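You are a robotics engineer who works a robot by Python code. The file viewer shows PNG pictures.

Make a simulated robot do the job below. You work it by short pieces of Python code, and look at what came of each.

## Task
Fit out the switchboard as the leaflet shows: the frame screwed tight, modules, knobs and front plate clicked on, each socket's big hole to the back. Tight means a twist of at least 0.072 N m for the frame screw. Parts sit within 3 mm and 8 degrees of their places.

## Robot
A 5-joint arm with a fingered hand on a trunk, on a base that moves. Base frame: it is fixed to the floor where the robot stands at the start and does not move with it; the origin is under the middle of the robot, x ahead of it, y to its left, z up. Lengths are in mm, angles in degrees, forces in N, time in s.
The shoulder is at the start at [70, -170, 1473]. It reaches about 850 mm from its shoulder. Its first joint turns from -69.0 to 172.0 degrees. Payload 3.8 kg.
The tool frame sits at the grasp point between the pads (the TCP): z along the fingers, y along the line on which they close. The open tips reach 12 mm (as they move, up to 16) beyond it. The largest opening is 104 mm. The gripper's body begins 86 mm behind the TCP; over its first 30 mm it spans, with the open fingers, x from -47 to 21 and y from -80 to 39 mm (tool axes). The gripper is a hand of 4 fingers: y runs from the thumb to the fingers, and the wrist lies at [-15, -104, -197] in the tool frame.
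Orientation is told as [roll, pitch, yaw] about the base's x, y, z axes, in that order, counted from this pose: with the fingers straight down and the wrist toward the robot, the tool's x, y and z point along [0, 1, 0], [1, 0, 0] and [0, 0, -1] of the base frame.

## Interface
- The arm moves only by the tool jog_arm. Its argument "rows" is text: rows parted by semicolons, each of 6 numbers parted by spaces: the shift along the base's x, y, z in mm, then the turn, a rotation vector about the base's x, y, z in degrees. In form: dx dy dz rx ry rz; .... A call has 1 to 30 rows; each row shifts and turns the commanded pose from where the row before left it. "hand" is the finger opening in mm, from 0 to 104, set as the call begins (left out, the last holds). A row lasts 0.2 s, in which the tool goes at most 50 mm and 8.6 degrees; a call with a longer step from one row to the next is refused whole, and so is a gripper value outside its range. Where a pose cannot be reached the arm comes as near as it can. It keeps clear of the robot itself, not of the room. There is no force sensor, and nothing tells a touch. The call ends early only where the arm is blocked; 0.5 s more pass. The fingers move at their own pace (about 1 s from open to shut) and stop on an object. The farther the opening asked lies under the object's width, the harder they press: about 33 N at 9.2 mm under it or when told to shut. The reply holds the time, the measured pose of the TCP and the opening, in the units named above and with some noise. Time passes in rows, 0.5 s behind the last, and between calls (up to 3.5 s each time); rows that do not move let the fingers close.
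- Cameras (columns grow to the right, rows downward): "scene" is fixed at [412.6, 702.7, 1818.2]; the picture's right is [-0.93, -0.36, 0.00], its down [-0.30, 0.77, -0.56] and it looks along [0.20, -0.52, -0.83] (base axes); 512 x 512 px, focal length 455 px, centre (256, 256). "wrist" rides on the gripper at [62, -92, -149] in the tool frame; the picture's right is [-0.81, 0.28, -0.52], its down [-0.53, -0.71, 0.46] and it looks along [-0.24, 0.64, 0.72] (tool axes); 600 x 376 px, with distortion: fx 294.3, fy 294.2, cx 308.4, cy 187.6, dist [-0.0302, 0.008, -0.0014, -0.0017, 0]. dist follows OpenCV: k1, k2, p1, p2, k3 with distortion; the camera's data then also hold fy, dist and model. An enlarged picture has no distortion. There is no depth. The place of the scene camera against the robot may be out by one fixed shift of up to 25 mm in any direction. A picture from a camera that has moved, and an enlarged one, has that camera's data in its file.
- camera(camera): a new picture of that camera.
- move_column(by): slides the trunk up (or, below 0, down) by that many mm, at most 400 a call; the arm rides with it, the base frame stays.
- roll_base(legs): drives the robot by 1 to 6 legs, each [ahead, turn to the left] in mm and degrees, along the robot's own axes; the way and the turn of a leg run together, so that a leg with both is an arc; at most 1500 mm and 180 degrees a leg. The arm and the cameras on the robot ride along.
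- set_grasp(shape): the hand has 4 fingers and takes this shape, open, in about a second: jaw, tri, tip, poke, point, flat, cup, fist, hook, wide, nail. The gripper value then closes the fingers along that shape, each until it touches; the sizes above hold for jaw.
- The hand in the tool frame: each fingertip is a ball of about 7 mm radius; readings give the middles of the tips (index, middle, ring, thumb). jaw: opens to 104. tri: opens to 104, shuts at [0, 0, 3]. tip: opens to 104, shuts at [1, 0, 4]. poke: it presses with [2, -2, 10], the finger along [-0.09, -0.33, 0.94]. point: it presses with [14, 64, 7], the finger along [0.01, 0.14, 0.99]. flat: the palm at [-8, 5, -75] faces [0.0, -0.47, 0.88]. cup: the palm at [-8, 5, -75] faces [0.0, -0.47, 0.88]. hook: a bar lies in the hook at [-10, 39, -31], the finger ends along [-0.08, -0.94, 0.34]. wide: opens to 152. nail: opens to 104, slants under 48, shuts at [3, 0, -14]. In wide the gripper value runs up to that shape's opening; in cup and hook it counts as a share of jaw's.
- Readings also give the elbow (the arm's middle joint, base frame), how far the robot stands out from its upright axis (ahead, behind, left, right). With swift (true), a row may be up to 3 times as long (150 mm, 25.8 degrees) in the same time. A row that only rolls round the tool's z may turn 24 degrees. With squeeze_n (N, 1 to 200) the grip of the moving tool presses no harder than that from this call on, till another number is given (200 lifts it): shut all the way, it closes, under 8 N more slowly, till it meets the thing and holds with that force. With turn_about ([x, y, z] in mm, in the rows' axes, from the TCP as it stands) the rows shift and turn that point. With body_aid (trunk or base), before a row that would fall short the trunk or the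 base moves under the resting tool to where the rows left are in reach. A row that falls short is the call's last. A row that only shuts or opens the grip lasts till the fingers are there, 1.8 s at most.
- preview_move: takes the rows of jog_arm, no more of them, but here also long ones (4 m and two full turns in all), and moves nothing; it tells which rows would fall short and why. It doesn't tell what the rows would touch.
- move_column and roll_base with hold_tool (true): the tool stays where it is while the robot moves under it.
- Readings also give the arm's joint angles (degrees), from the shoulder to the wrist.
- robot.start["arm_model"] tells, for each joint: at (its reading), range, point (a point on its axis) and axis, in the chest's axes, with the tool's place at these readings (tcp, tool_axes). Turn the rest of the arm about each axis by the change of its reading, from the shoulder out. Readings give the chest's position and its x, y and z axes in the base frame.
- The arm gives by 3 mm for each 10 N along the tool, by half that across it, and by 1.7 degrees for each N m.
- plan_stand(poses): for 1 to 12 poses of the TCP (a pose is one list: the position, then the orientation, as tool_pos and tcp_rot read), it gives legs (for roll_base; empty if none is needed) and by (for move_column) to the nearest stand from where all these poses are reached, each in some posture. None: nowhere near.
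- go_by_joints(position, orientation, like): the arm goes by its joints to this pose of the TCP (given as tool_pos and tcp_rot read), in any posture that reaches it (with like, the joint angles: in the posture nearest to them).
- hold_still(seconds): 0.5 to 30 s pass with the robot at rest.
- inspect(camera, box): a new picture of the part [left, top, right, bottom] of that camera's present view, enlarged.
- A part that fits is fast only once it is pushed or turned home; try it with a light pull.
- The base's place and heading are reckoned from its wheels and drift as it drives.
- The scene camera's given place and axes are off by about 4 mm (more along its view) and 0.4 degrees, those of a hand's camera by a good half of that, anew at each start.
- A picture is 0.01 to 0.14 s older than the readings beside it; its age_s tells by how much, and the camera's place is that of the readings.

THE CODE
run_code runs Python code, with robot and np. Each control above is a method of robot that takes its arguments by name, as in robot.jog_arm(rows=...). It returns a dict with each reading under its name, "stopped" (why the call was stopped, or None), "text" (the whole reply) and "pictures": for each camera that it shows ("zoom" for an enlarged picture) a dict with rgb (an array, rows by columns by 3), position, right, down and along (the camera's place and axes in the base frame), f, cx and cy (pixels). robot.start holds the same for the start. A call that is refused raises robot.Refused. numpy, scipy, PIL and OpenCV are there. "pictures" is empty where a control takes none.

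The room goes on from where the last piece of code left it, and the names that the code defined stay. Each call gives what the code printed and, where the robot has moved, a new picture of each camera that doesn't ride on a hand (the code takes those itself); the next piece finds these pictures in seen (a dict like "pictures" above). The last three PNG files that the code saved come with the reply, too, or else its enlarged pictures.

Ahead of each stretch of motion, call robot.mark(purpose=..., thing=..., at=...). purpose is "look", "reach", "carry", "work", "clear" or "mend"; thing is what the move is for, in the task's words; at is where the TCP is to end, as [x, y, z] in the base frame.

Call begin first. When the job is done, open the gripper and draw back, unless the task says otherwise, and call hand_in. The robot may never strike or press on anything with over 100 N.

Request:
begin()

```text
The code runs in /workdir/runs/start0.
clock: 0.0
tool_pos: [330.2, -438.2, 1005.8]
tcp_rot: [0.0, 0.0, -0.1]
finger_gap: 103.5
shape: jaw
fingertips: [[5.7, 58.4, 3.8], [-10.6, 58.6, 3.3], [-28.3, 59.3, -0.3], [-0.2, -58.6, 1.8]]
joint angles: [-53.0, 82.5, 0.0, 107.0, 0.0, -17.0, 82.5]
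elbow: [51.9, -506.8, 1421.8]
trunk travel left (down, up): [-925.0, 15.0]
robot x, y, heading: [-0.6, -0.6, 0.1]
stands out: [407.0, 272.0, 309.0, 571.0]
chest position: [-0.8, 0.3, 1472.9]
chest axes: [[1.0, 0.0, 0.0], [0.0, 1.0, 0.0003], [0.0, -0.0003, 1.0]]
at 0 s; pictures: scene
```

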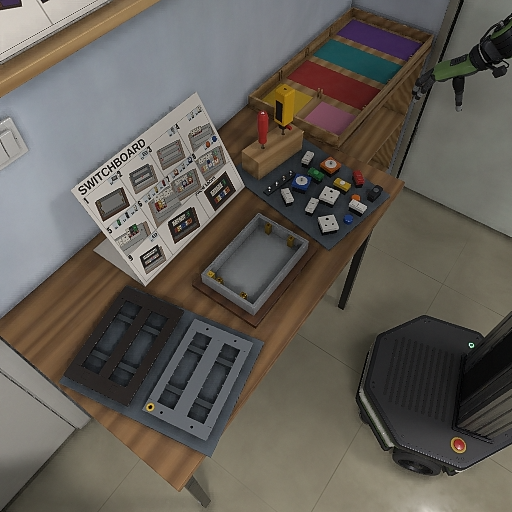

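```python
print(robot.start.keys())
for k,v in robot.start.items():
    if k not in ('pictures',): print(k, v)
from PIL import Image
def save(p,name):
    Image.fromarray(np.asarray(p['rgb']).astype(np.uint8)).save(name)
p=robot.start['pictures']['scene']
print({k:v for k,v in p.items() if k!='rgb'})
r=robot.inspect(camera='scene',box=[65,85,255,295]); save(r['pictures']['zoom'],'leaf.png'); print(r['text'])
r=robot.inspect(camera='scene',box=[235,110,405,260]); save(r['pictures']['zoom'],'parts.png')
r=robot.inspect(camera='scene',box=[55,200,325,470]); save(r['pictures']['zoom'],'box.png')
```

```text
dict_keys(['stopped', 'text', 'clock', 'tool_pos', 'tcp_rot', 'finger_gap', 'shape', 'fingertips', 'joint angles', 'elbow', 'trunk travel left (down, up)', 'robot x, y, heading', 'stands out', 'chest position', 'chest axes', 'pictures', 'arm_model'])
stopped None
text clock: 0.0
tool_pos: [330.2, -438.2, 1005.8]
tcp_rot: [0.0, 0.0, -0.1]
finger_gap: 103.5
shape: jaw
fingertips: [[5.7, 58.4, 3.8], [-10.6, 58.6, 3.3], [-28.3, 59.3, -0.3], [-0.2, -58.6, 1.8]]
joint angles: [-53.0, 82.5, 0.0, 107.0, 0.0, -17.0, 82.5]
elbow: [51.9, -506.8, 1421.8]
trunk travel left (down, up): [-925.0, 15.0]
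robot x, y, heading: [-0.6, -0.6, 0.1]
stands out: [407.0, 272.0, 309.0, 571.0]
chest position: [-0.8, 0.3, 1472.9]
chest axes: [[1.0, 0.0, 0.0], [0.0, 1.0, 0.0003], [0.0, -0.0003, 1.0]]
clock 0.0
tool_pos [330.2, -438.2, 1005.8]
tcp_rot [0.0, 0.0, -0.1]
finger_gap 103.5
shape jaw
fingertips [[5.7, 58.4, 3.8], [-10.6, 58.6, 3.3], [-28.3, 59.3, -0.3], [-0.2, -58.6, 1.8]]
joint angles [-53.0, 82.5, 0.0, 107.0, 0.0, -17.0, 82.5]
elbow [51.9, -506.8, 1421.8]
trunk travel left (down, up) [-925.0, 15.0]
robot x, y, heading [-0.6, -0.6, 0.1]
stands out [407.0, 272.0, 309.0, 571.0]
chest position [-0.8, 0.3, 1472.9]
chest axes [[1.0, 0.0, 0.0], [0.0, 1.0, 0.0003], [0.0, -0.0003, 1.0]]
arm_model {'at': [-53.0, 82.54, 0.0, 106.97, 0.0, -16.97, 82.54], 'range': [[-66.0, 170.0], [-23.0, 147.0], [0.0, 0.0], [2.0, 144.0], [0.0, 0.0], [-115.0, 115.0], [-172.0, 172.0]], 'point': [[70.0, -100.0, 0.1], [70.0, -169.2, 0.1], [59.4, -270.2, -7.8], [52.6, -505.8, -50.0], [109.8, -507.7, -126.3], [226.6, -452.0, -269.2], [259.7, -452.0, -313.1]], 'axis': [[0.0, -1.0, 0.0003], [-0.6018, 0.0002, 0.7986], [0.0, 0.0, 0.0], [0.7919, -0.1297, 0.5968], [0.0, 0.0, 0.0], [0.7919, -0.1297, 0.5968], [0.6018, -0.0002, -0.7986]], 'slides': [False, False, False, False, False, False, False], 'tcp': [331.1, -437.0, -466.5], 'tool_axes': [[0.0, 1.0, -0.0003], [1.0, 0.0, 0.0], [0.0, -0.0003, -1.0]]}
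{'position': array([ 412.6,  702.7, 1818.2]), 'right': array([-0.9337, -0.358 ,  0.    ]), 'down': array([-0.2964,  0.7729, -0.5611]), 'along': array([ 0.2009, -0.5239, -0.8278]), 'f': 455.0, 'cx': 256.0, 'cy': 256.0, 'age_s': 0.023}
2.44 times; it has an f, cx and cy of its own
at 0 s; pictures: leaf.png, parts.png, box.png
```

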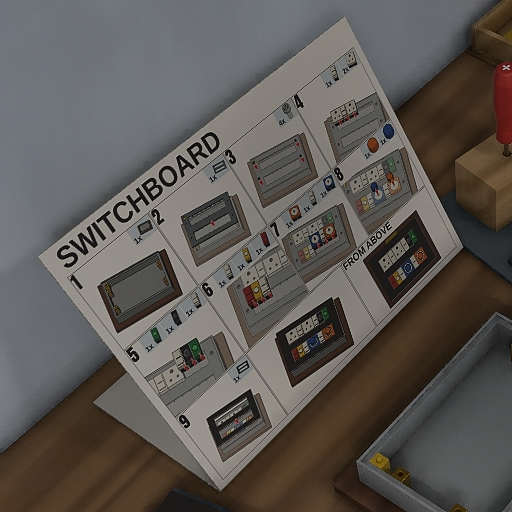

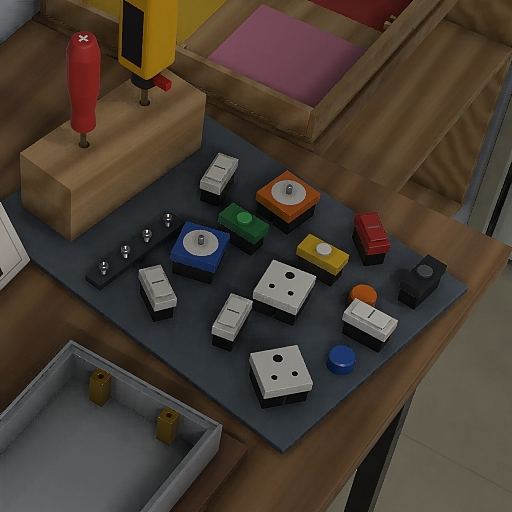

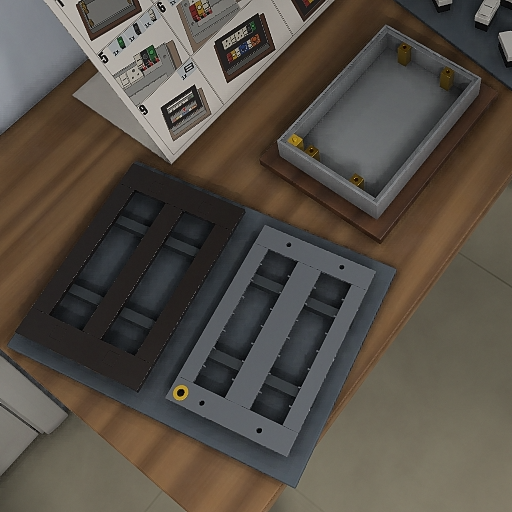

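```python
r=robot.inspect(camera='scene',box=[85,150,175,240]); save(r['pictures']['zoom'],'l1.png'); print(r['text'])
r=robot.inspect(camera='scene',box=[150,95,240,185]); save(r['pictures']['zoom'],'l2.png')
r=robot.inspect(camera='scene',box=[105,195,195,285]); save(r['pictures']['zoom'],'l3.png')
```

```text
5.69 times; it has an f, cx and cy of its own
at 0 s; pictures: l1.png, l2.png, l3.png
```

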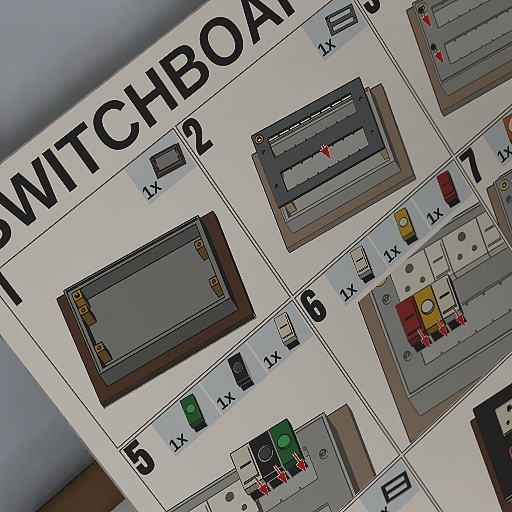

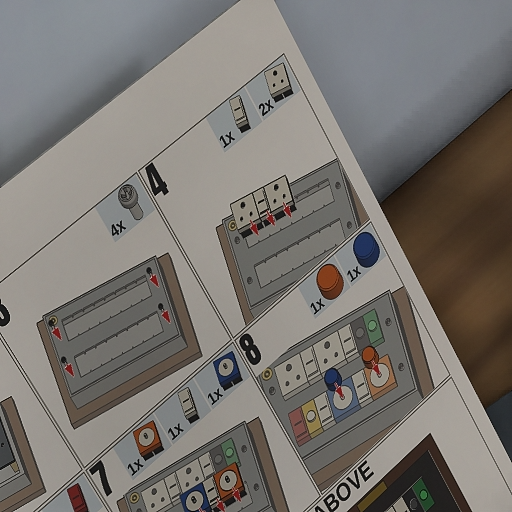

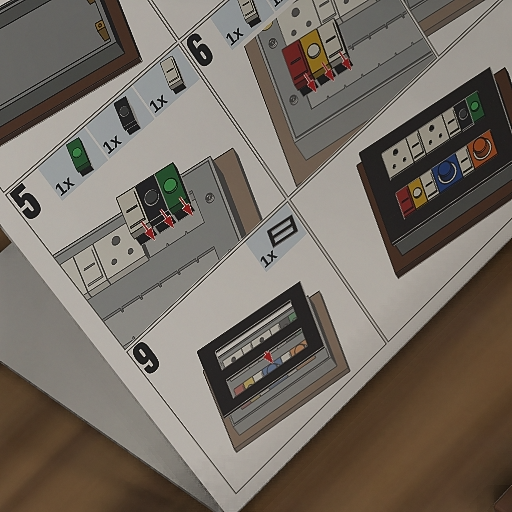

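```python
def zoom(box,name,cam='scene',scale=1):
    r=robot.inspect(camera=cam,box=list(box)); p=r['pictures']['zoom']
    im=Image.fromarray(np.asarray(p['rgb']).astype(np.uint8))
    if scale!=1: im=im.resize((int(im.width*scale),int(im.height*scale)),Image.LANCZOS)
    im.save(name); return p
zoom([190,165,250,225],'l1.png',scale=2)
zoom([145,160,205,220],'l2.png',scale=2)
zoom([158,195,218,255],'l3.png',scale=2)
```

```text
at 0 s; pictures: l1.png, l2.png, l3.png
```

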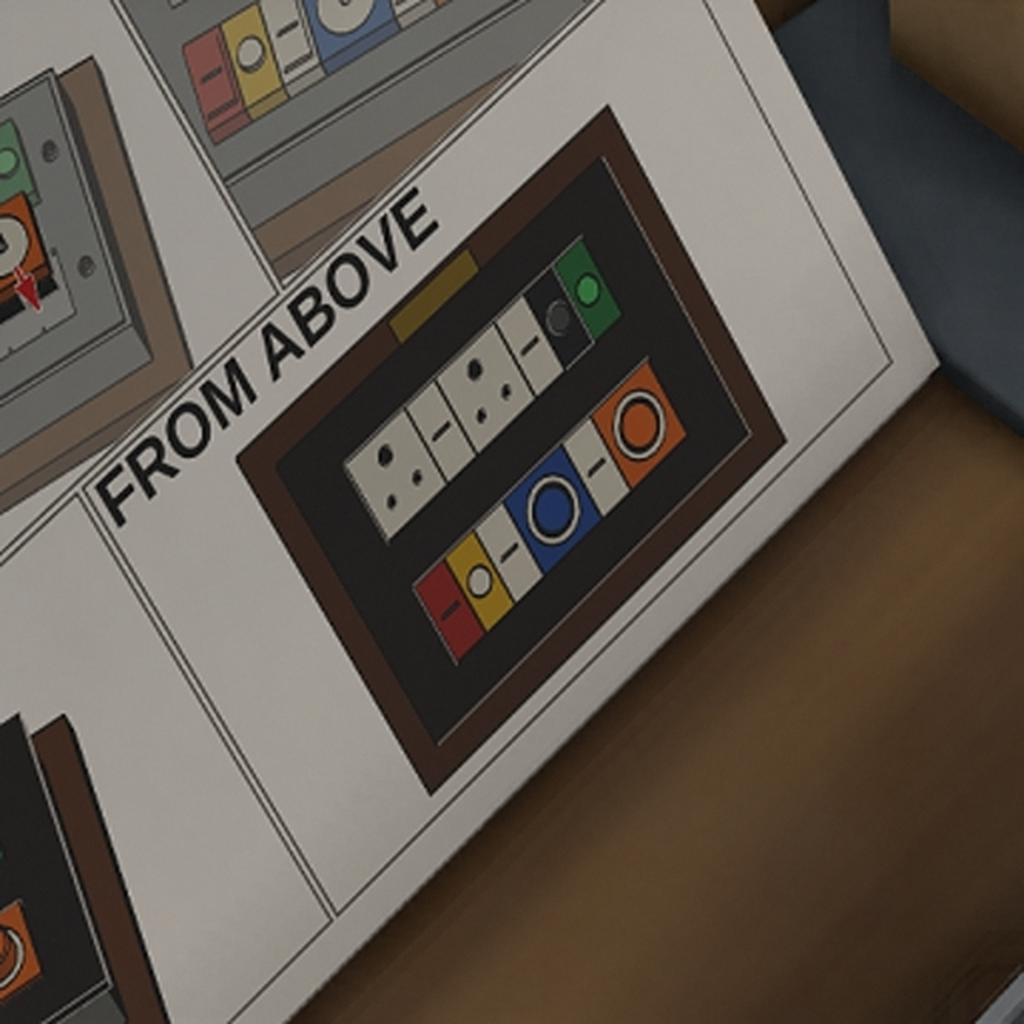

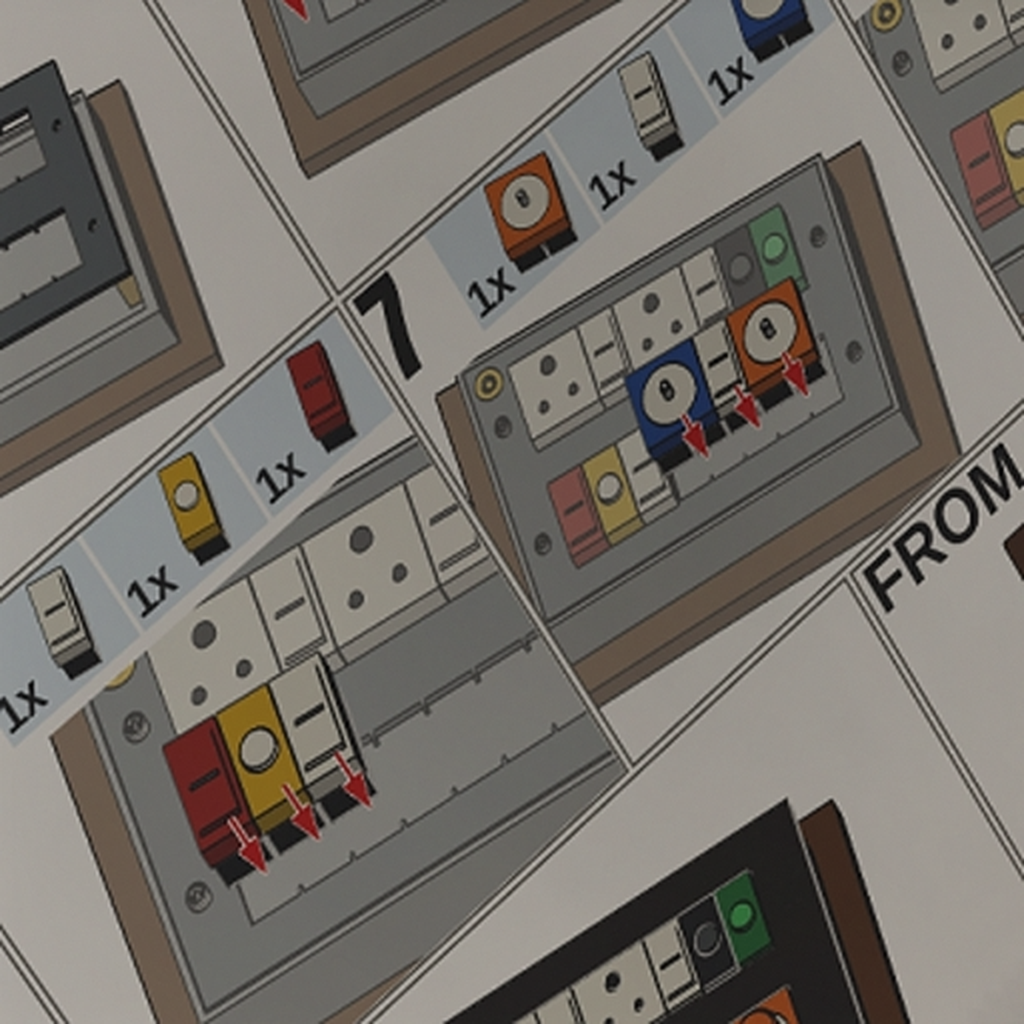

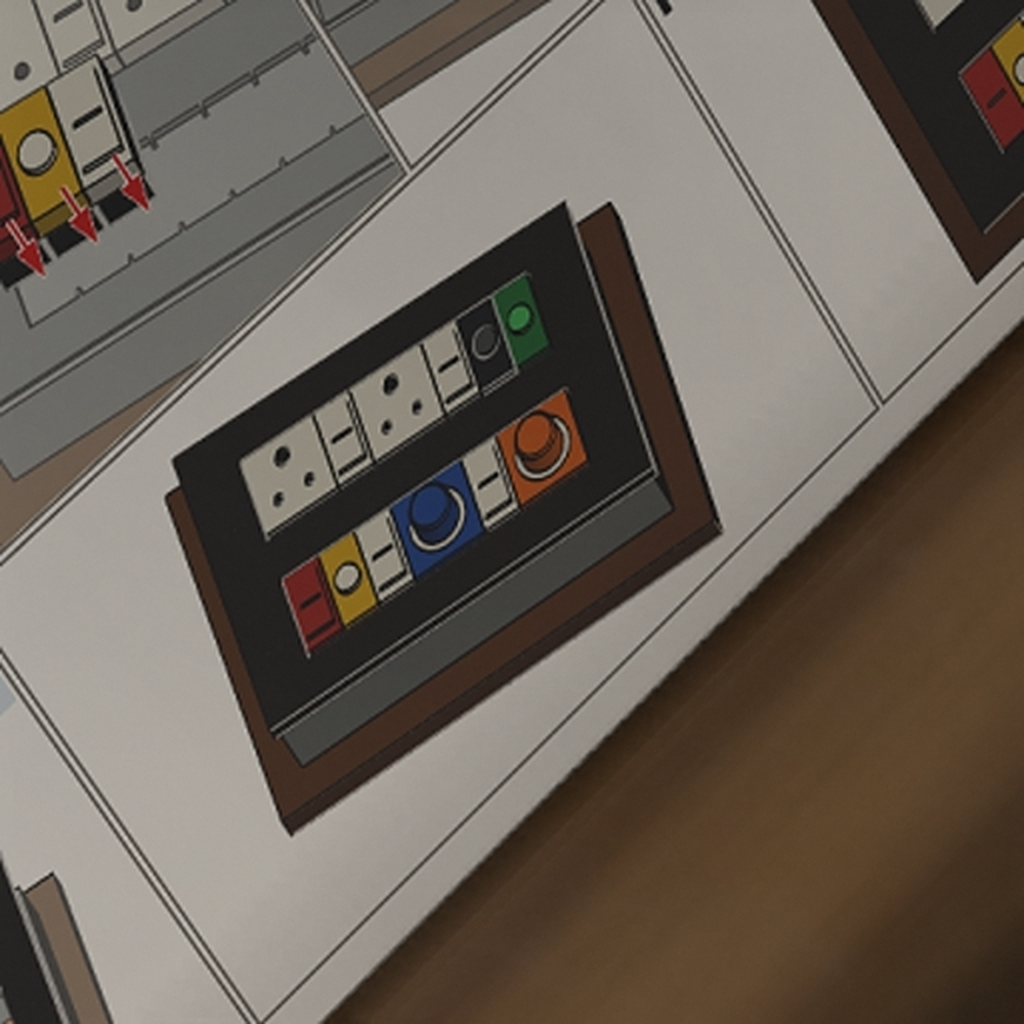

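```python
zoom([232,80,322,170],'l1.png',scale=2)
zoom([255,150,325,220],'l2.png',scale=2)
zoom([305,150,395,240],'l3.png',scale=2)
```

```text
at 0 s; pictures: l1.png, l2.png, l3.png
```

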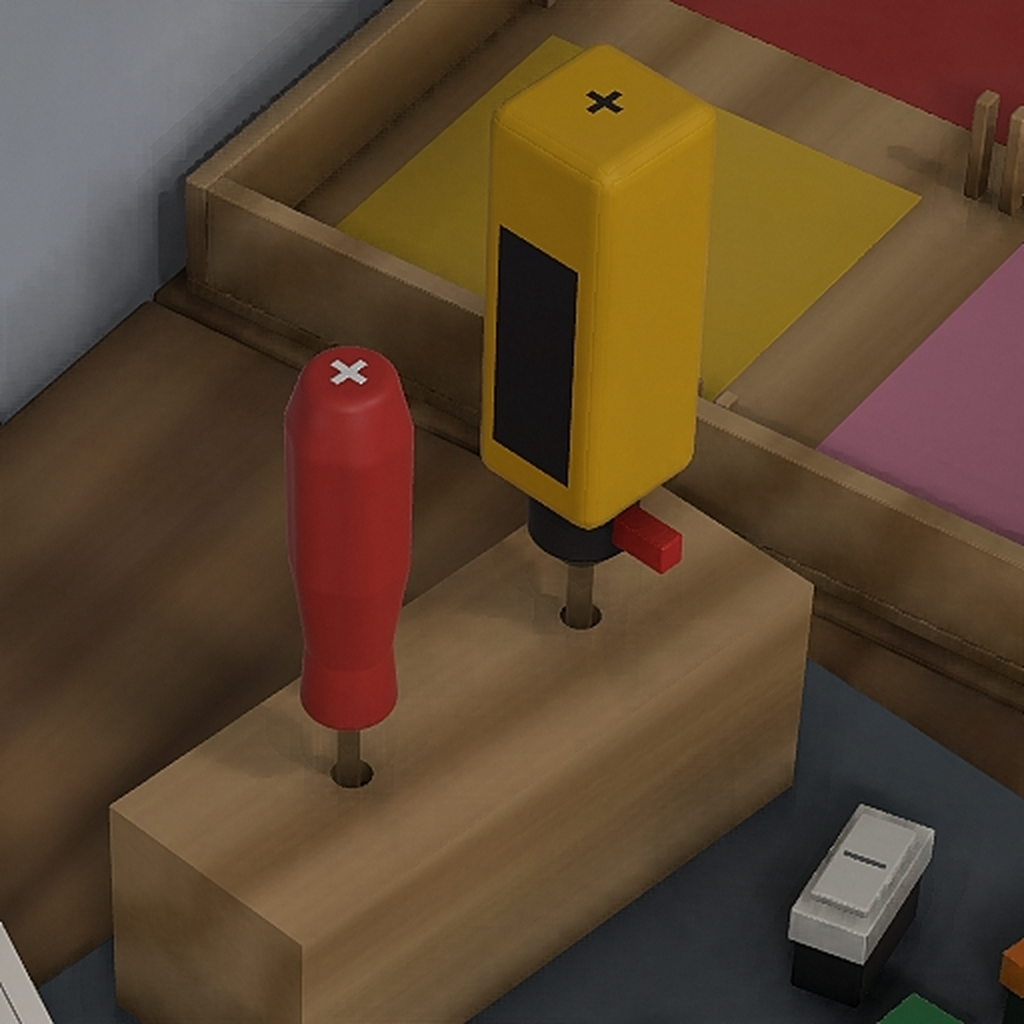

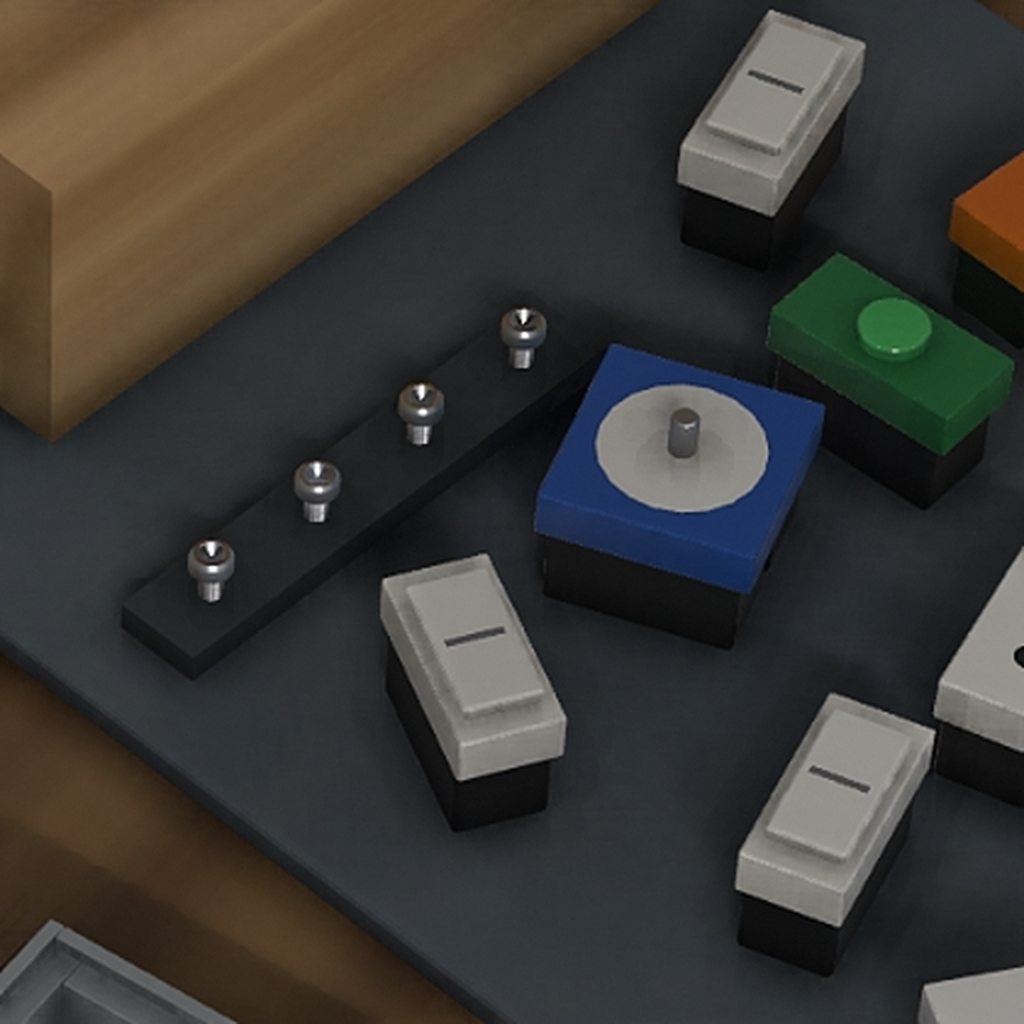

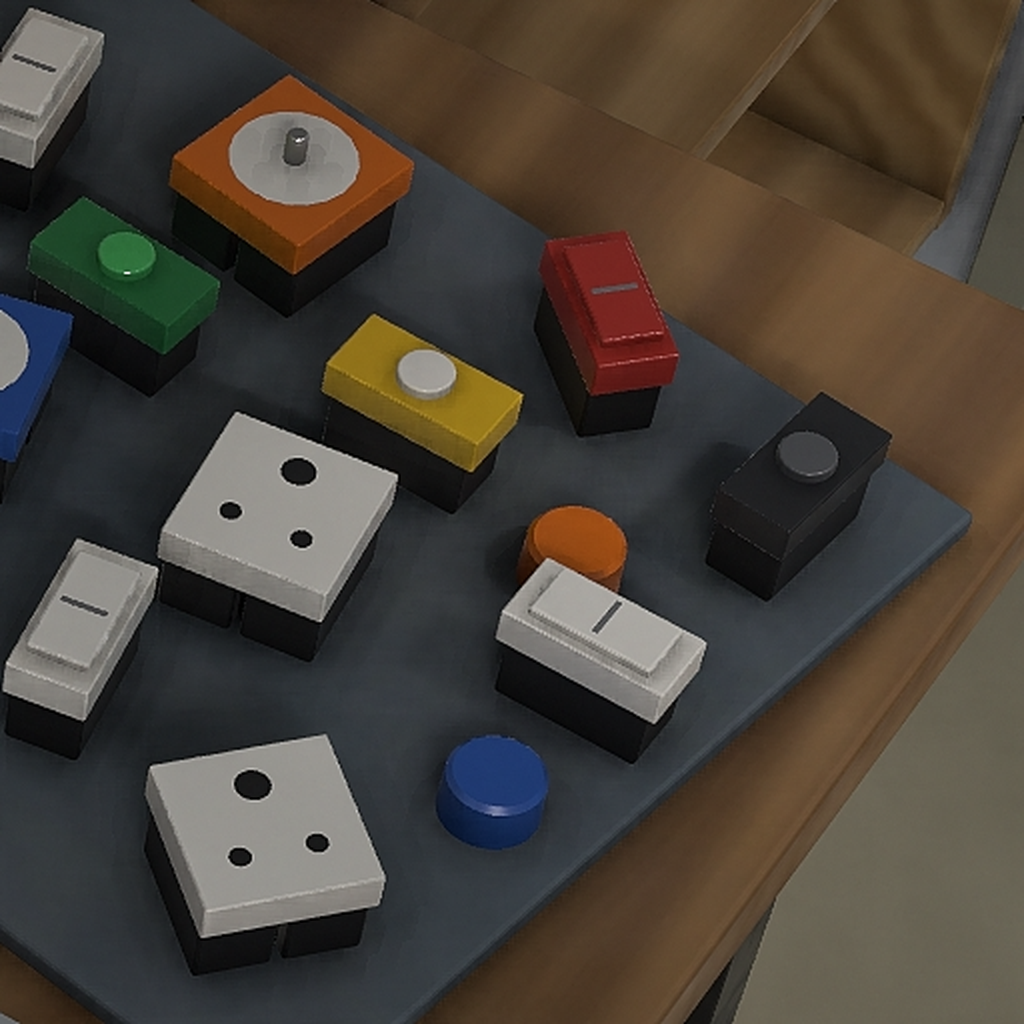

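```python
r=robot.camera(camera='wrist'); w0=r['pictures']['wrist']; save(w0,'l1.png'); print({k:v for k,v in w0.items() if k!='rgb'})
zoom([188,205,318,335],'l2.png',scale=2)
zoom([55,280,275,460],'l3.png',scale=2)
```

```text
{'position': array([ 238.7, -376.3, 1155.6]), 'right': array([ 0.2733, -0.8107,  0.5178]), 'down': array([-0.7141, -0.5316, -0.4556]), 'along': array([ 0.6445, -0.2452, -0.7242]), 'f': 294.3, 'cx': 308.4, 'cy': 187.6, 'fy': 294.2, 'dist': array([-0.0302,  0.008 , -0.0014, -0.0017,  0.    ]), 'model': 'radial', 'age_s': 0.041}
at 0 s; pictures: l1.png, l2.png, l3.png
```

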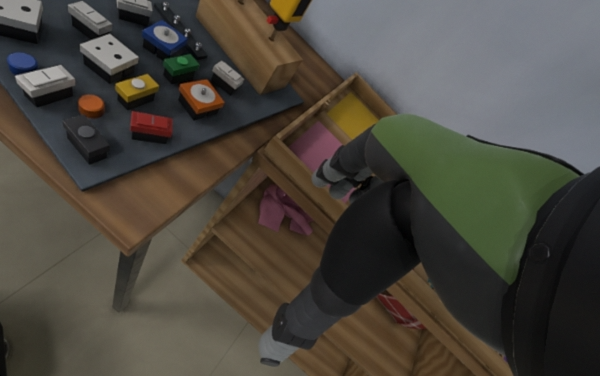

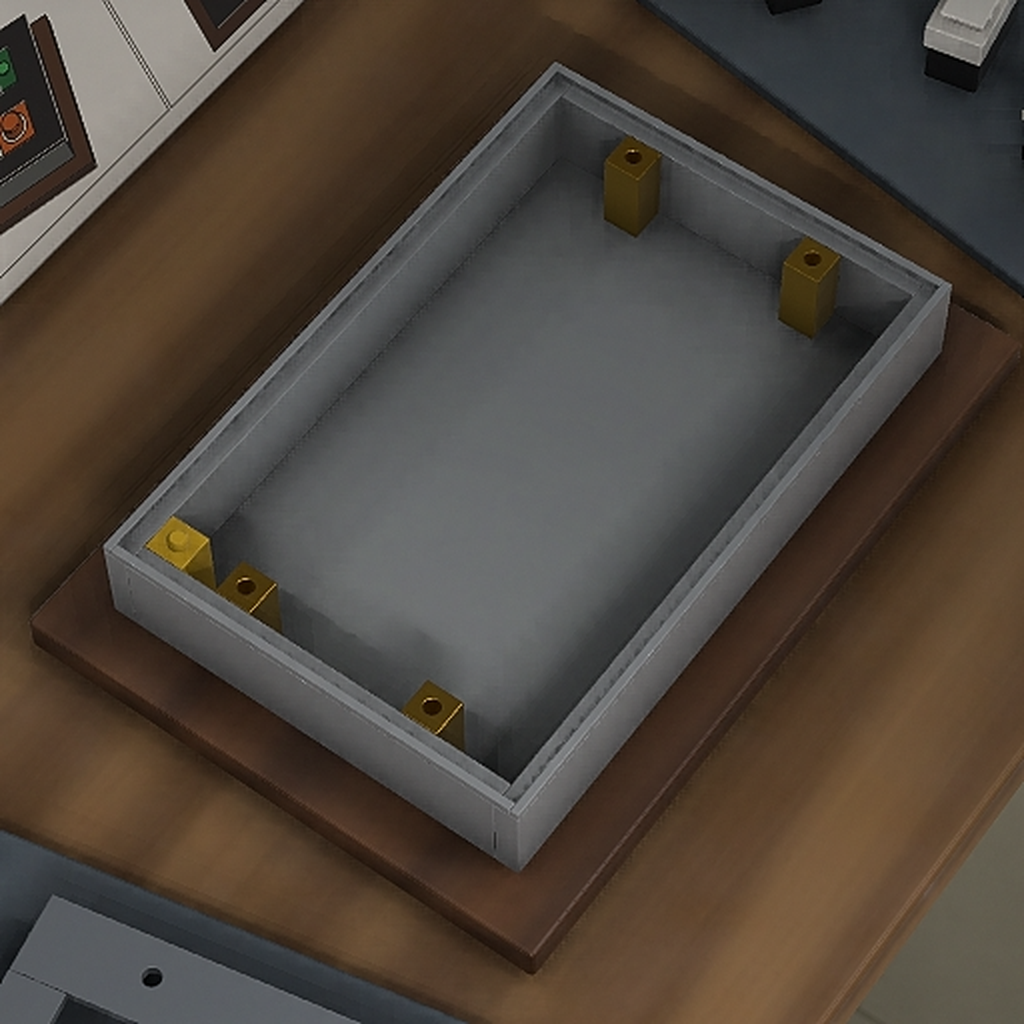

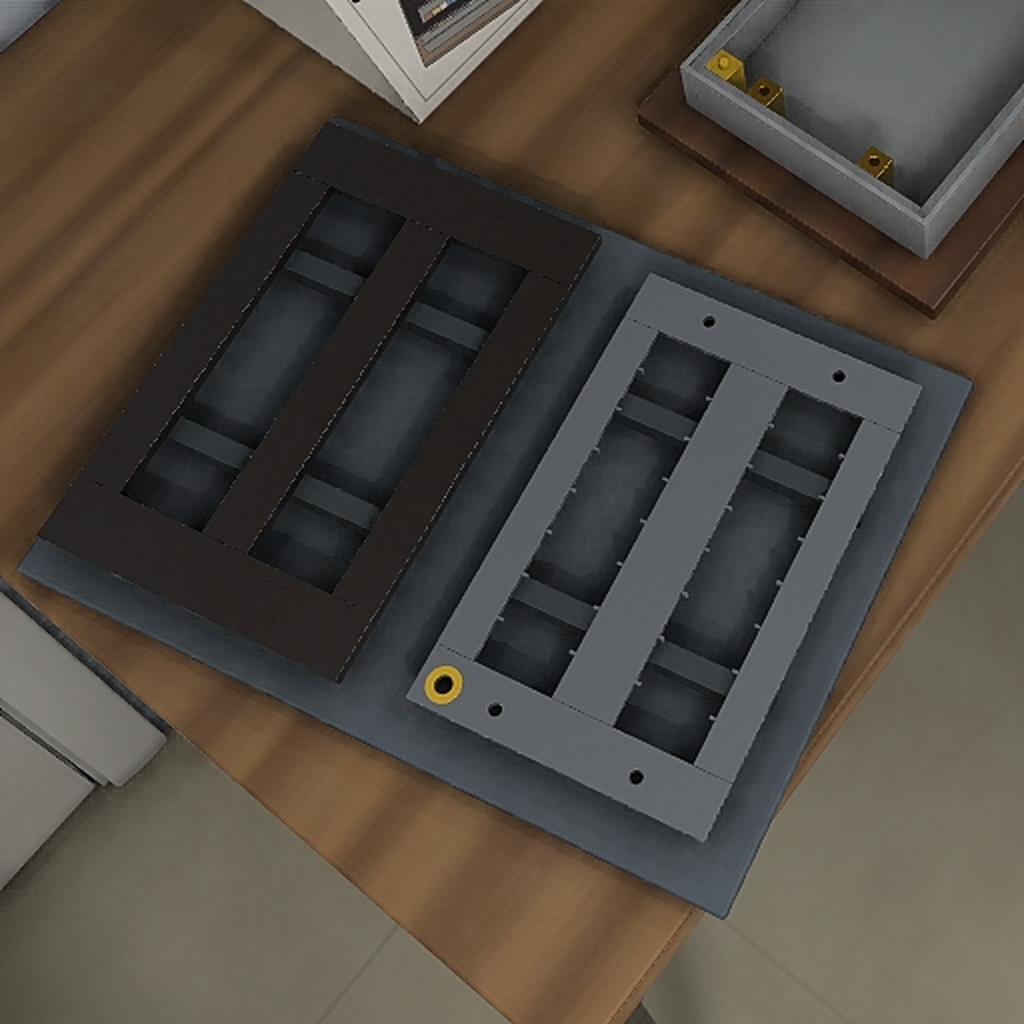

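```python
import cv2, pickle, json
from scipy.spatial.transform import Rotation as Rot
from scipy.optimize import least_squares
np.set_printoptions(precision=2,suppress=True,linewidth=160)
def ray(p,u,v):
    x=(u-p['cx'])/p['f']; y=(v-p['cy'])/p.get('fy',p['f'])
    if 'dist' in p and p['dist'] is not None:
        K=np.array([[p['f'],0,p['cx']],[0,p.get('fy',p['f']),p['cy']],[0,0,1]])
        x,y=cv2.undistortPoints(np.array([[[u,v]]],float),K,np.array(p['dist'],float))[0,0]
    d=np.array(p['along'])+x*np.array(p['right'])+y*np.array(p['down'])
    return np.array(p['position'],float), d/np.linalg.norm(d)
def onz(p,u,v,z):
    o,d=ray(p,u,v); return o+d*(z-o[2])/d[2]
def proj(p,X):
    X=np.atleast_2d(X)-np.array(p['position']); z=X@np.array(p['along']); x=X@np.array(p['right'])/z; y=X@np.array(p['down'])/z
    if 'dist' in p and p['dist'] is not None:
        k1,k2,p1,p2,k3=p['dist']; r2=x*x+y*y; s=1+k1*r2+k2*r2*r2
        x,y=x*s+2*p1*x*y+p2*(r2+2*x*x), y*s+p1*(r2+2*y*y)+2*p2*x*y
    return np.stack([x*p['f']+p['cx'],y*p.get('fy',p['f'])+p['cy']],-1).squeeze()
def tri(obs):
    A=np.zeros((3,3));b=np.zeros(3);R=[]
    for p,u,v in obs:
        o,d=ray(p,u,v); M=np.eye(3)-np.outer(d,d); A+=M;b+=M@o;R.append((o,M))
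    X=np.linalg.solve(A,b); return X,[round(float(np.linalg.norm(M@(X-o))),2) for o,M in R]
def scaled(p,s):
    q=dict(p); im=Image.fromarray(np.asarray(p['rgb']).astype(np.uint8)); im=im.resize((int(im.width*s),int(im.height*s)),Image.LANCZOS)
    q['rgb']=np.array(im); q['f']=p['f']*s
    if 'fy' in p: q['fy']=p['fy']*s
    q['cx']=(p['cx']+.5)*s-.5; q['cy']=(p['cy']+.5)*s-.5; return q
def zoom(box,name=None,cam='scene',scale=2):
    r=robot.inspect(camera=cam,box=[int(b) for b in box]); p=scaled(r['pictures']['zoom'],scale)
    if name: save(p,name)
    return p
wz0=zoom([0,0,260,190],'l1.png','wrist',2); print({k:v for k,v in wz0.items() if k!='rgb'},wz0['rgb'].shape)
sz0=zoom([250,125,400,260],'l2.png'); print({k:v for k,v in sz0.items() if k!='rgb'},sz0['rgb'].shape)
sh0=zoom([400,10,512,122],'l3.png')
```

```text
{'position': array([ 238.7, -376.3, 1155.6]), 'right': array([ 0.27, -0.81,  0.52]), 'down': array([-0.71, -0.53, -0.46]), 'along': array([ 0.64, -0.25, -0.72]), 'f': 1141.4, 'cx': 1225.1, 'cy': 742.1, 'age_s': 0.041} (754, 1200, 3)
{'position': array([ 412.6,  702.7, 1818.2]), 'right': array([-0.93, -0.36,  0.  ]), 'down': array([-0.3 ,  0.77, -0.56]), 'along': array([ 0.2 , -0.52, -0.83]), 'f': 3106.4, 'cx': 41.5, 'cy': 945.9, 'age_s': 0.023} (1024, 1024, 3)
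at 0 s; pictures: l1.png, l2.png, l3.png
```

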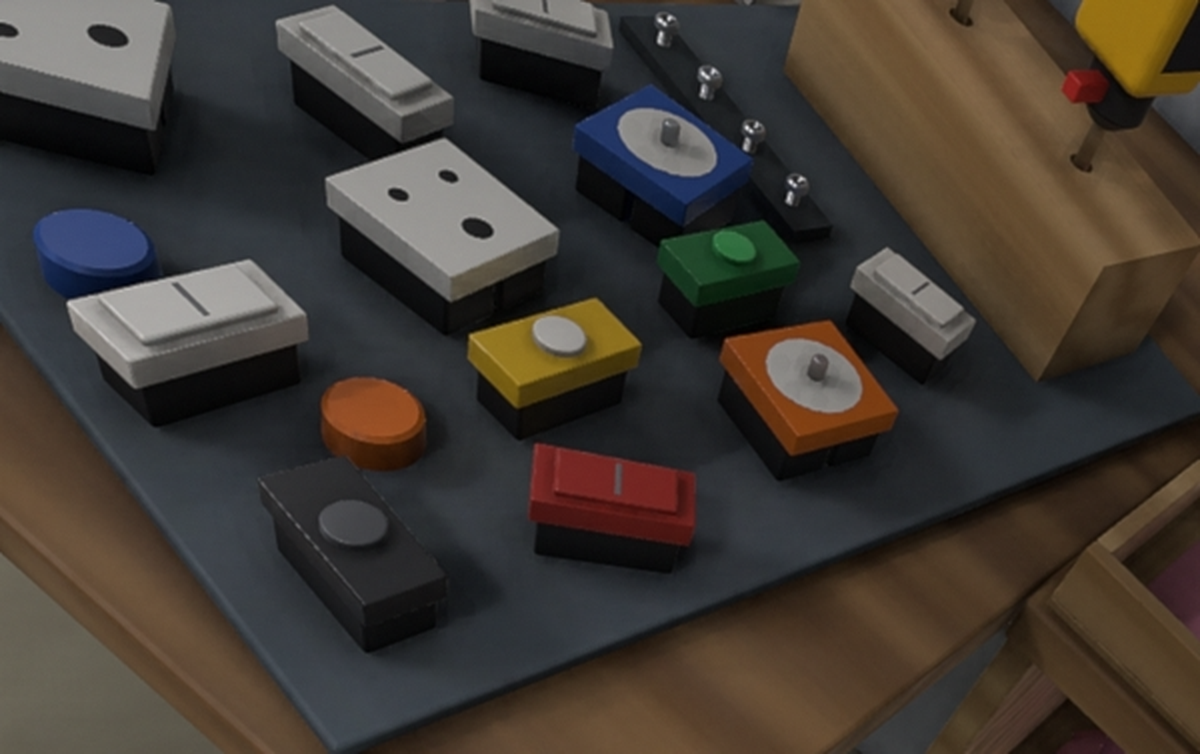

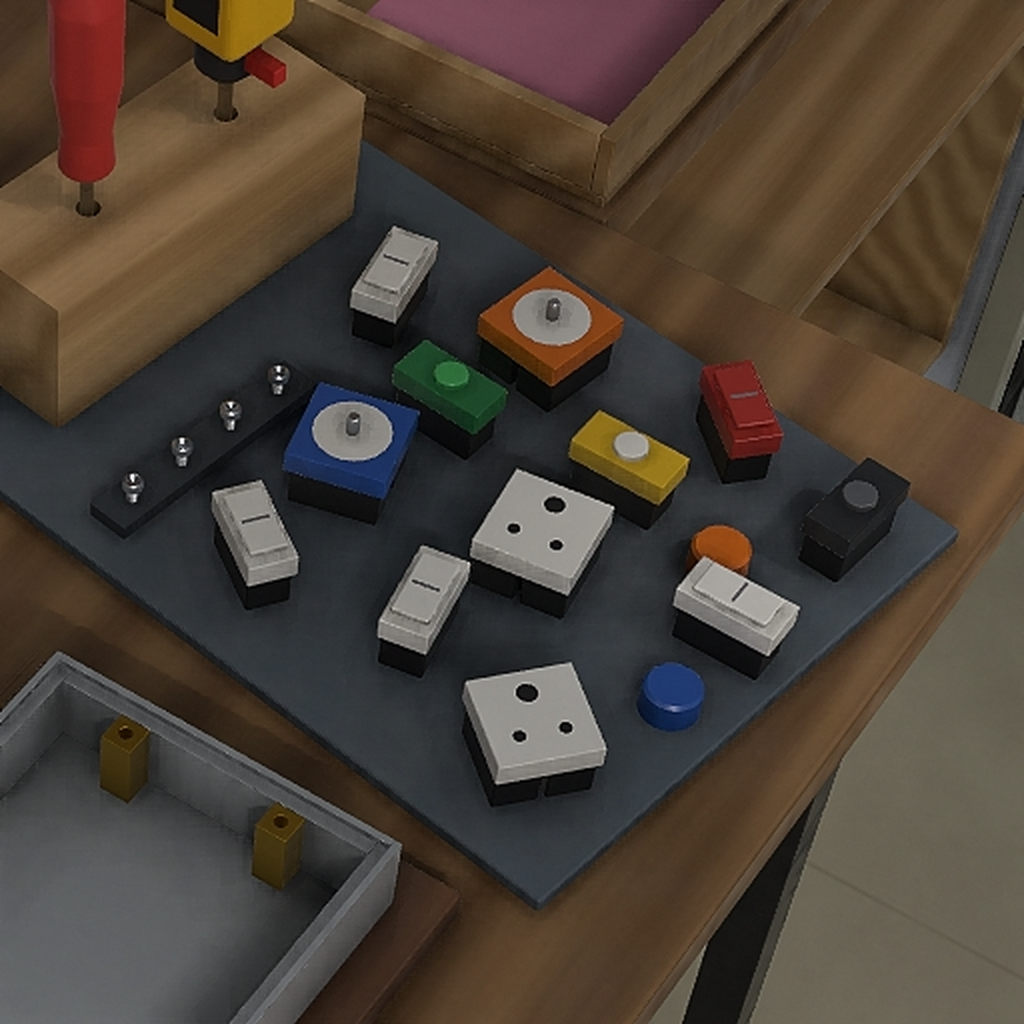

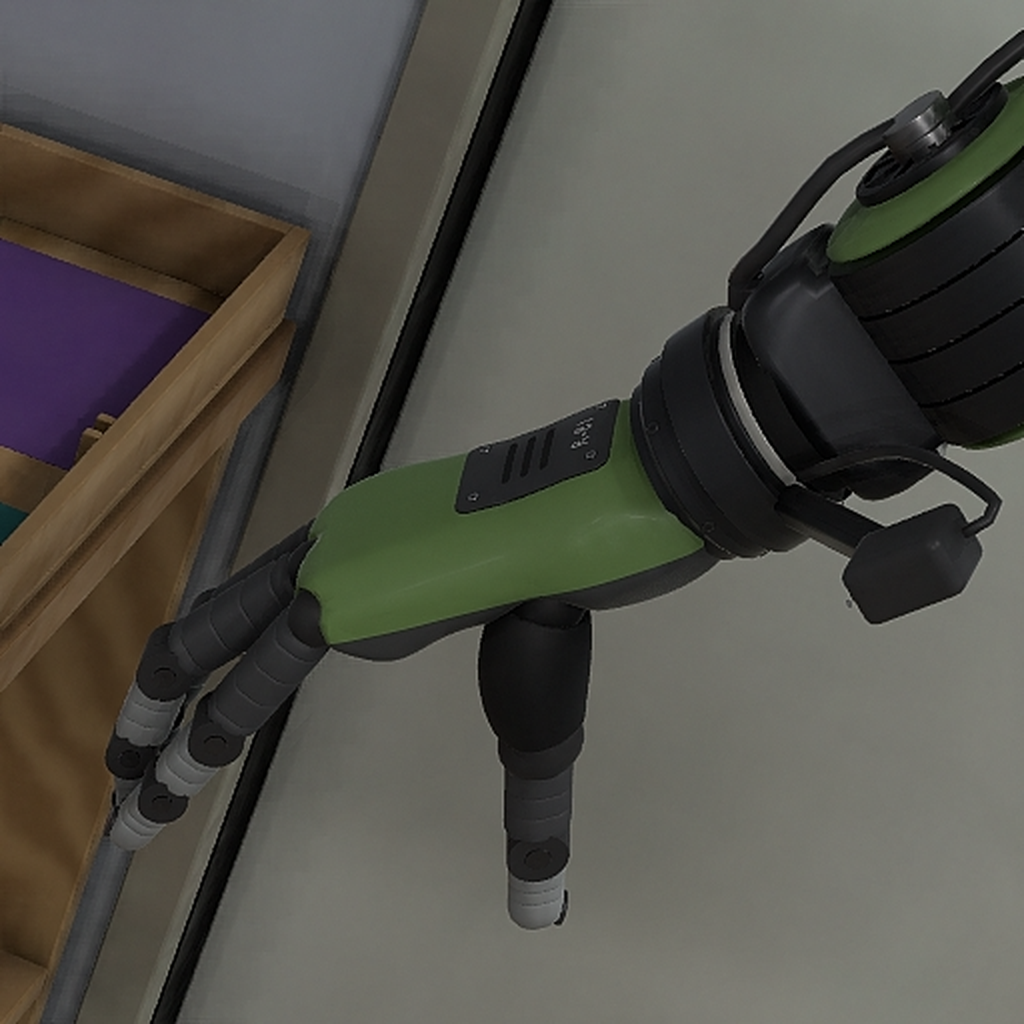

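```python
C={'sAbig':((477,228),(554,504)),'sAs1':((398,194),(556,545)),'sAs2':((448,176),(514,528)),'sBbig':((108,35),(526,692)),
'yel':((559,334),(631,444)),'grn':((734,245),(451,373)),'blk':((353,522),(861,493)),'red':((618,478),(744,395)),'wA':((190,298),(740,592)),'wB':((368,51),(426,585)),'wC':((921,289),(396,260)),
'osh':((818,358),(553,302)),'bsh':((669,121),(353,416)),'s1':((666,22),(133,481)),'s2':((709,74),(181,444)),'s3':((752,129),(230,408)),'s4':((797,183),(278,372)),
'mat':((335,750),(957,533)),'hY':((1081,163),(226,114)),'hR':((962,19),(88,209)),'blkc':((1103,265),(364,95))}
for k,(a,b) in C.items(): print(k,*tri([(wz0,*a),(sz0,*b)]))
R0=np.array([[0,1,0],[1,0,0],[0,0,-1.]]).T
tp=np.array(robot.start['tool_pos'])
for t in robot.start['fingertips']: print(tp+R0@np.array(t), proj(sh0,tp+R0@np.array(t)))
```

```text
sAbig [ 523.98 -189.99  850.45] [4.53, 4.53]
sAs1 [ 517.46 -169.35  850.05] [4.05, 4.05]
sAs2 [ 536.   -171.79  849.98] [4.38, 4.38]
sBbig [508.1  -92.22 848.45] [3.49, 3.49]
yel [ 502.61 -231.05  853.9 ] [4.42, 4.42]
grn [ 584.54 -242.11  853.39] [5.71, 5.71]
blk [ 407.64 -238.43  856.17] [2.41, 2.41]
red [ 465.34 -273.83  856.39] [3.82, 3.82]
wA [ 441.6  -169.78  853.93] [2.48, 2.48]
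wB [ 560.64 -127.6   851.75] [4.38, 4.38]
wC [ 626.73 -297.69  853.66] [6.42, 6.42]
osh [ 554.05 -291.    860.51] [6.14, 6.14]
bsh [ 614.48 -197.86  858.42] [6.24, 6.24]
s1 [ 694.95 -150.23  834.93] [6.6, 6.6]
s2 [ 682.83 -176.8   835.66] [6.68, 6.68]
s3 [ 670.   -203.84  835.84] [6.84, 6.84]
s4 [ 657.48 -231.02  836.53] [6.69, 6.69]
mat [ 365.36 -263.89  823.08] [1.28, 1.28]
hY [ 715.32 -318.43  889.43] [7.62, 7.62]
hR [ 751.5  -242.9   887.58] [7.4, 7.4]
blkc [ 662.18 -350.86  890.41] [7.63, 7.63]
[ 388.6 -432.5 1002. ] [ 93.5  894.33]
[ 388.8 -448.8 1002.5] [102.92 860.76]
[ 389.5 -466.5 1006.1] [114.25 816.04]
[ 271.6 -438.4 1004. ] [491.07 967.28]
at 0 s; pictures: none, as the robot has not moved
```

```python
def corr(p,par):
    q=dict(p); Rr=Rot.from_rotvec(np.radians(par[3:6])).as_matrix()
    q['position']=np.array(p['position'])+par[:3]
    for k in('right','down','along'): q[k]=Rr@np.array(p[k])
    return q
names=list(C)
def res(x):
    s=corr(sz0,x[:6]); w=corr(wz0,x[6:12]); h=corr(sh0,x[:6]); out=[];P={}
    for k in names:
        a,b=C[k]; X,_=tri([(w,*a),(s,*b)]); P[k]=X
        out+=list((proj(w,X)-a)/1.5)+list((proj(s,X)-b)/1.5)
    for g in (['sAbig','sAs1','sAs2','sBbig'],['yel','grn','blk'],['red','wA','wB','wC'],['osh','bsh'],['s1','s2','s3','s4'],['hY','hR','blkc']):
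        z=np.array([P[k][2] for k in g]); out+=list((z-z.mean())/0.5)
    ft=robot.start['fingertips']
    out+=list((proj(h,tp+R0@np.array(ft[3]))-[536,901])/5)+list((proj(h,tp+R0@np.array(ft[0]))-[132,825])/6)
    out+=list(x[:3]/15)+list(x[3:6]/.3)+list(x[6:9]/1.5)+list(x[9:12]/.2)
    res.P=P
    return np.array(out)
sol=least_squares(res,np.zeros(12)); print(sol.x, sol.cost); res(sol.x)
print(np.sqrt(np.diag(np.linalg.inv(sol.jac.T@sol.jac))))
for k,v in res.P.items(): print(k,v)
SC=sol.x[:6].copy()
```

```text
[  2.96   7.64 -18.69   0.04   0.01   0.12  -0.53   0.24  -0.25   0.09  -0.04  -0.04] 6.746309428206851
[5.36 9.57 7.51 0.2  0.18 0.19 1.13 1.43 1.32 0.15 0.13 0.17]
sAbig [ 531.6  -180.16  836.39]
sAs1 [ 524.87 -158.94  836.36]
sAs2 [ 543.54 -161.59  836.46]
sBbig [514.76 -80.08 836.36]
yel [ 510.48 -222.24  838.63]
grn [ 592.83 -234.05  839.19]
blk [ 414.43 -229.41  839.07]
red [ 473.25 -266.36  839.36]
wA [ 448.33 -158.75  839.38]
wB [ 567.89 -116.61  839.44]
wC [ 635.42 -291.27  839.18]
osh [ 562.67 -284.27  845.02]
bsh [ 622.44 -188.81  845.49]
s1 [ 702.51 -140.87  823.08]
s2 [ 690.62 -167.84  823.32]
s3 [ 678.02 -195.36  822.98]
s4 [ 665.72 -223.08  823.13]
mat [ 371.22 -256.31  803.62]
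hY [ 723.69 -312.41  876.66]
hR [ 759.34 -235.42  875.92]
blkc [ 670.89 -345.66  876.64]
at 0 s; pictures: none, as the robot has not moved
```

```python
bz=zoom([188,205,318,335]); fz=zoom([55,280,275,460])
b=corr(bz,SC); f=corr(fz,SC)
def vert(p,bot,top,zb):
    B=onz(p,*bot,zb); o,d=ray(p,*top); t=np.dot(B[:2]-o[:2],d[:2])/np.dot(d[:2],d[:2]); return B,(o+t*d)
print(vert(b,(533,973),(533,957),800))
print(vert(b,(519,871),(519,812),812))
print(vert(b,(636,236),(634,172),815))
for z in (850,):
  P=[onz(b,*u,z) for u in [(103,546),(519,813),(952,285),(557,62)]]; print(np.array(P),[np.linalg.norm(P[i]-P[(i+1)%4]) for i in range(4)])
  P=[onz(b,*u,z-4) for u in [(246,586),(431,706),(812,259),(633,157),(177,542)]]; print(np.array(P),[np.linalg.norm(P[i]-P[(i+1)%4]) for i in range(4)])
print(fz['rgb'].shape)
save(fz,'l1.png')
zoom([135,370,225,460],'l2.png'); zoom([55,330,145,420],'l3.png')
```

```text
(array([584.58, 275.09, 800.  ]), array([584.57, 275.09, 811.25]))
(array([598.79, 250.16, 812.  ]), array([598.65, 250.11, 850.71]))
(array([648.28,  12.35, 815.  ]), array([649.69,  12.83, 850.63]))
[[753.3  209.85 850.  ]
 [598.66 250.07 850.  ]
 [536.67  18.73 850.  ]
 [690.81 -22.71 850.  ]] [np.float64(159.7825327333641), np.float64(239.5053222647461), np.float64(159.61210232442224), np.float64(240.80695491778758)]
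[[707.13 205.03 846.  ]
 [637.58 223.8  846.  ]
 [583.47  22.31 846.  ]
 [653.35   3.56 846.  ]
 [733.74 198.07 846.  ]] [np.float64(72.03805486803707), np.float64(208.63273030268266), np.float64(72.34899642639635), np.float64(208.5213698671285)]
(1024, 1024, 3)
at 0 s; pictures: l1.png, l2.png, l3.png
```

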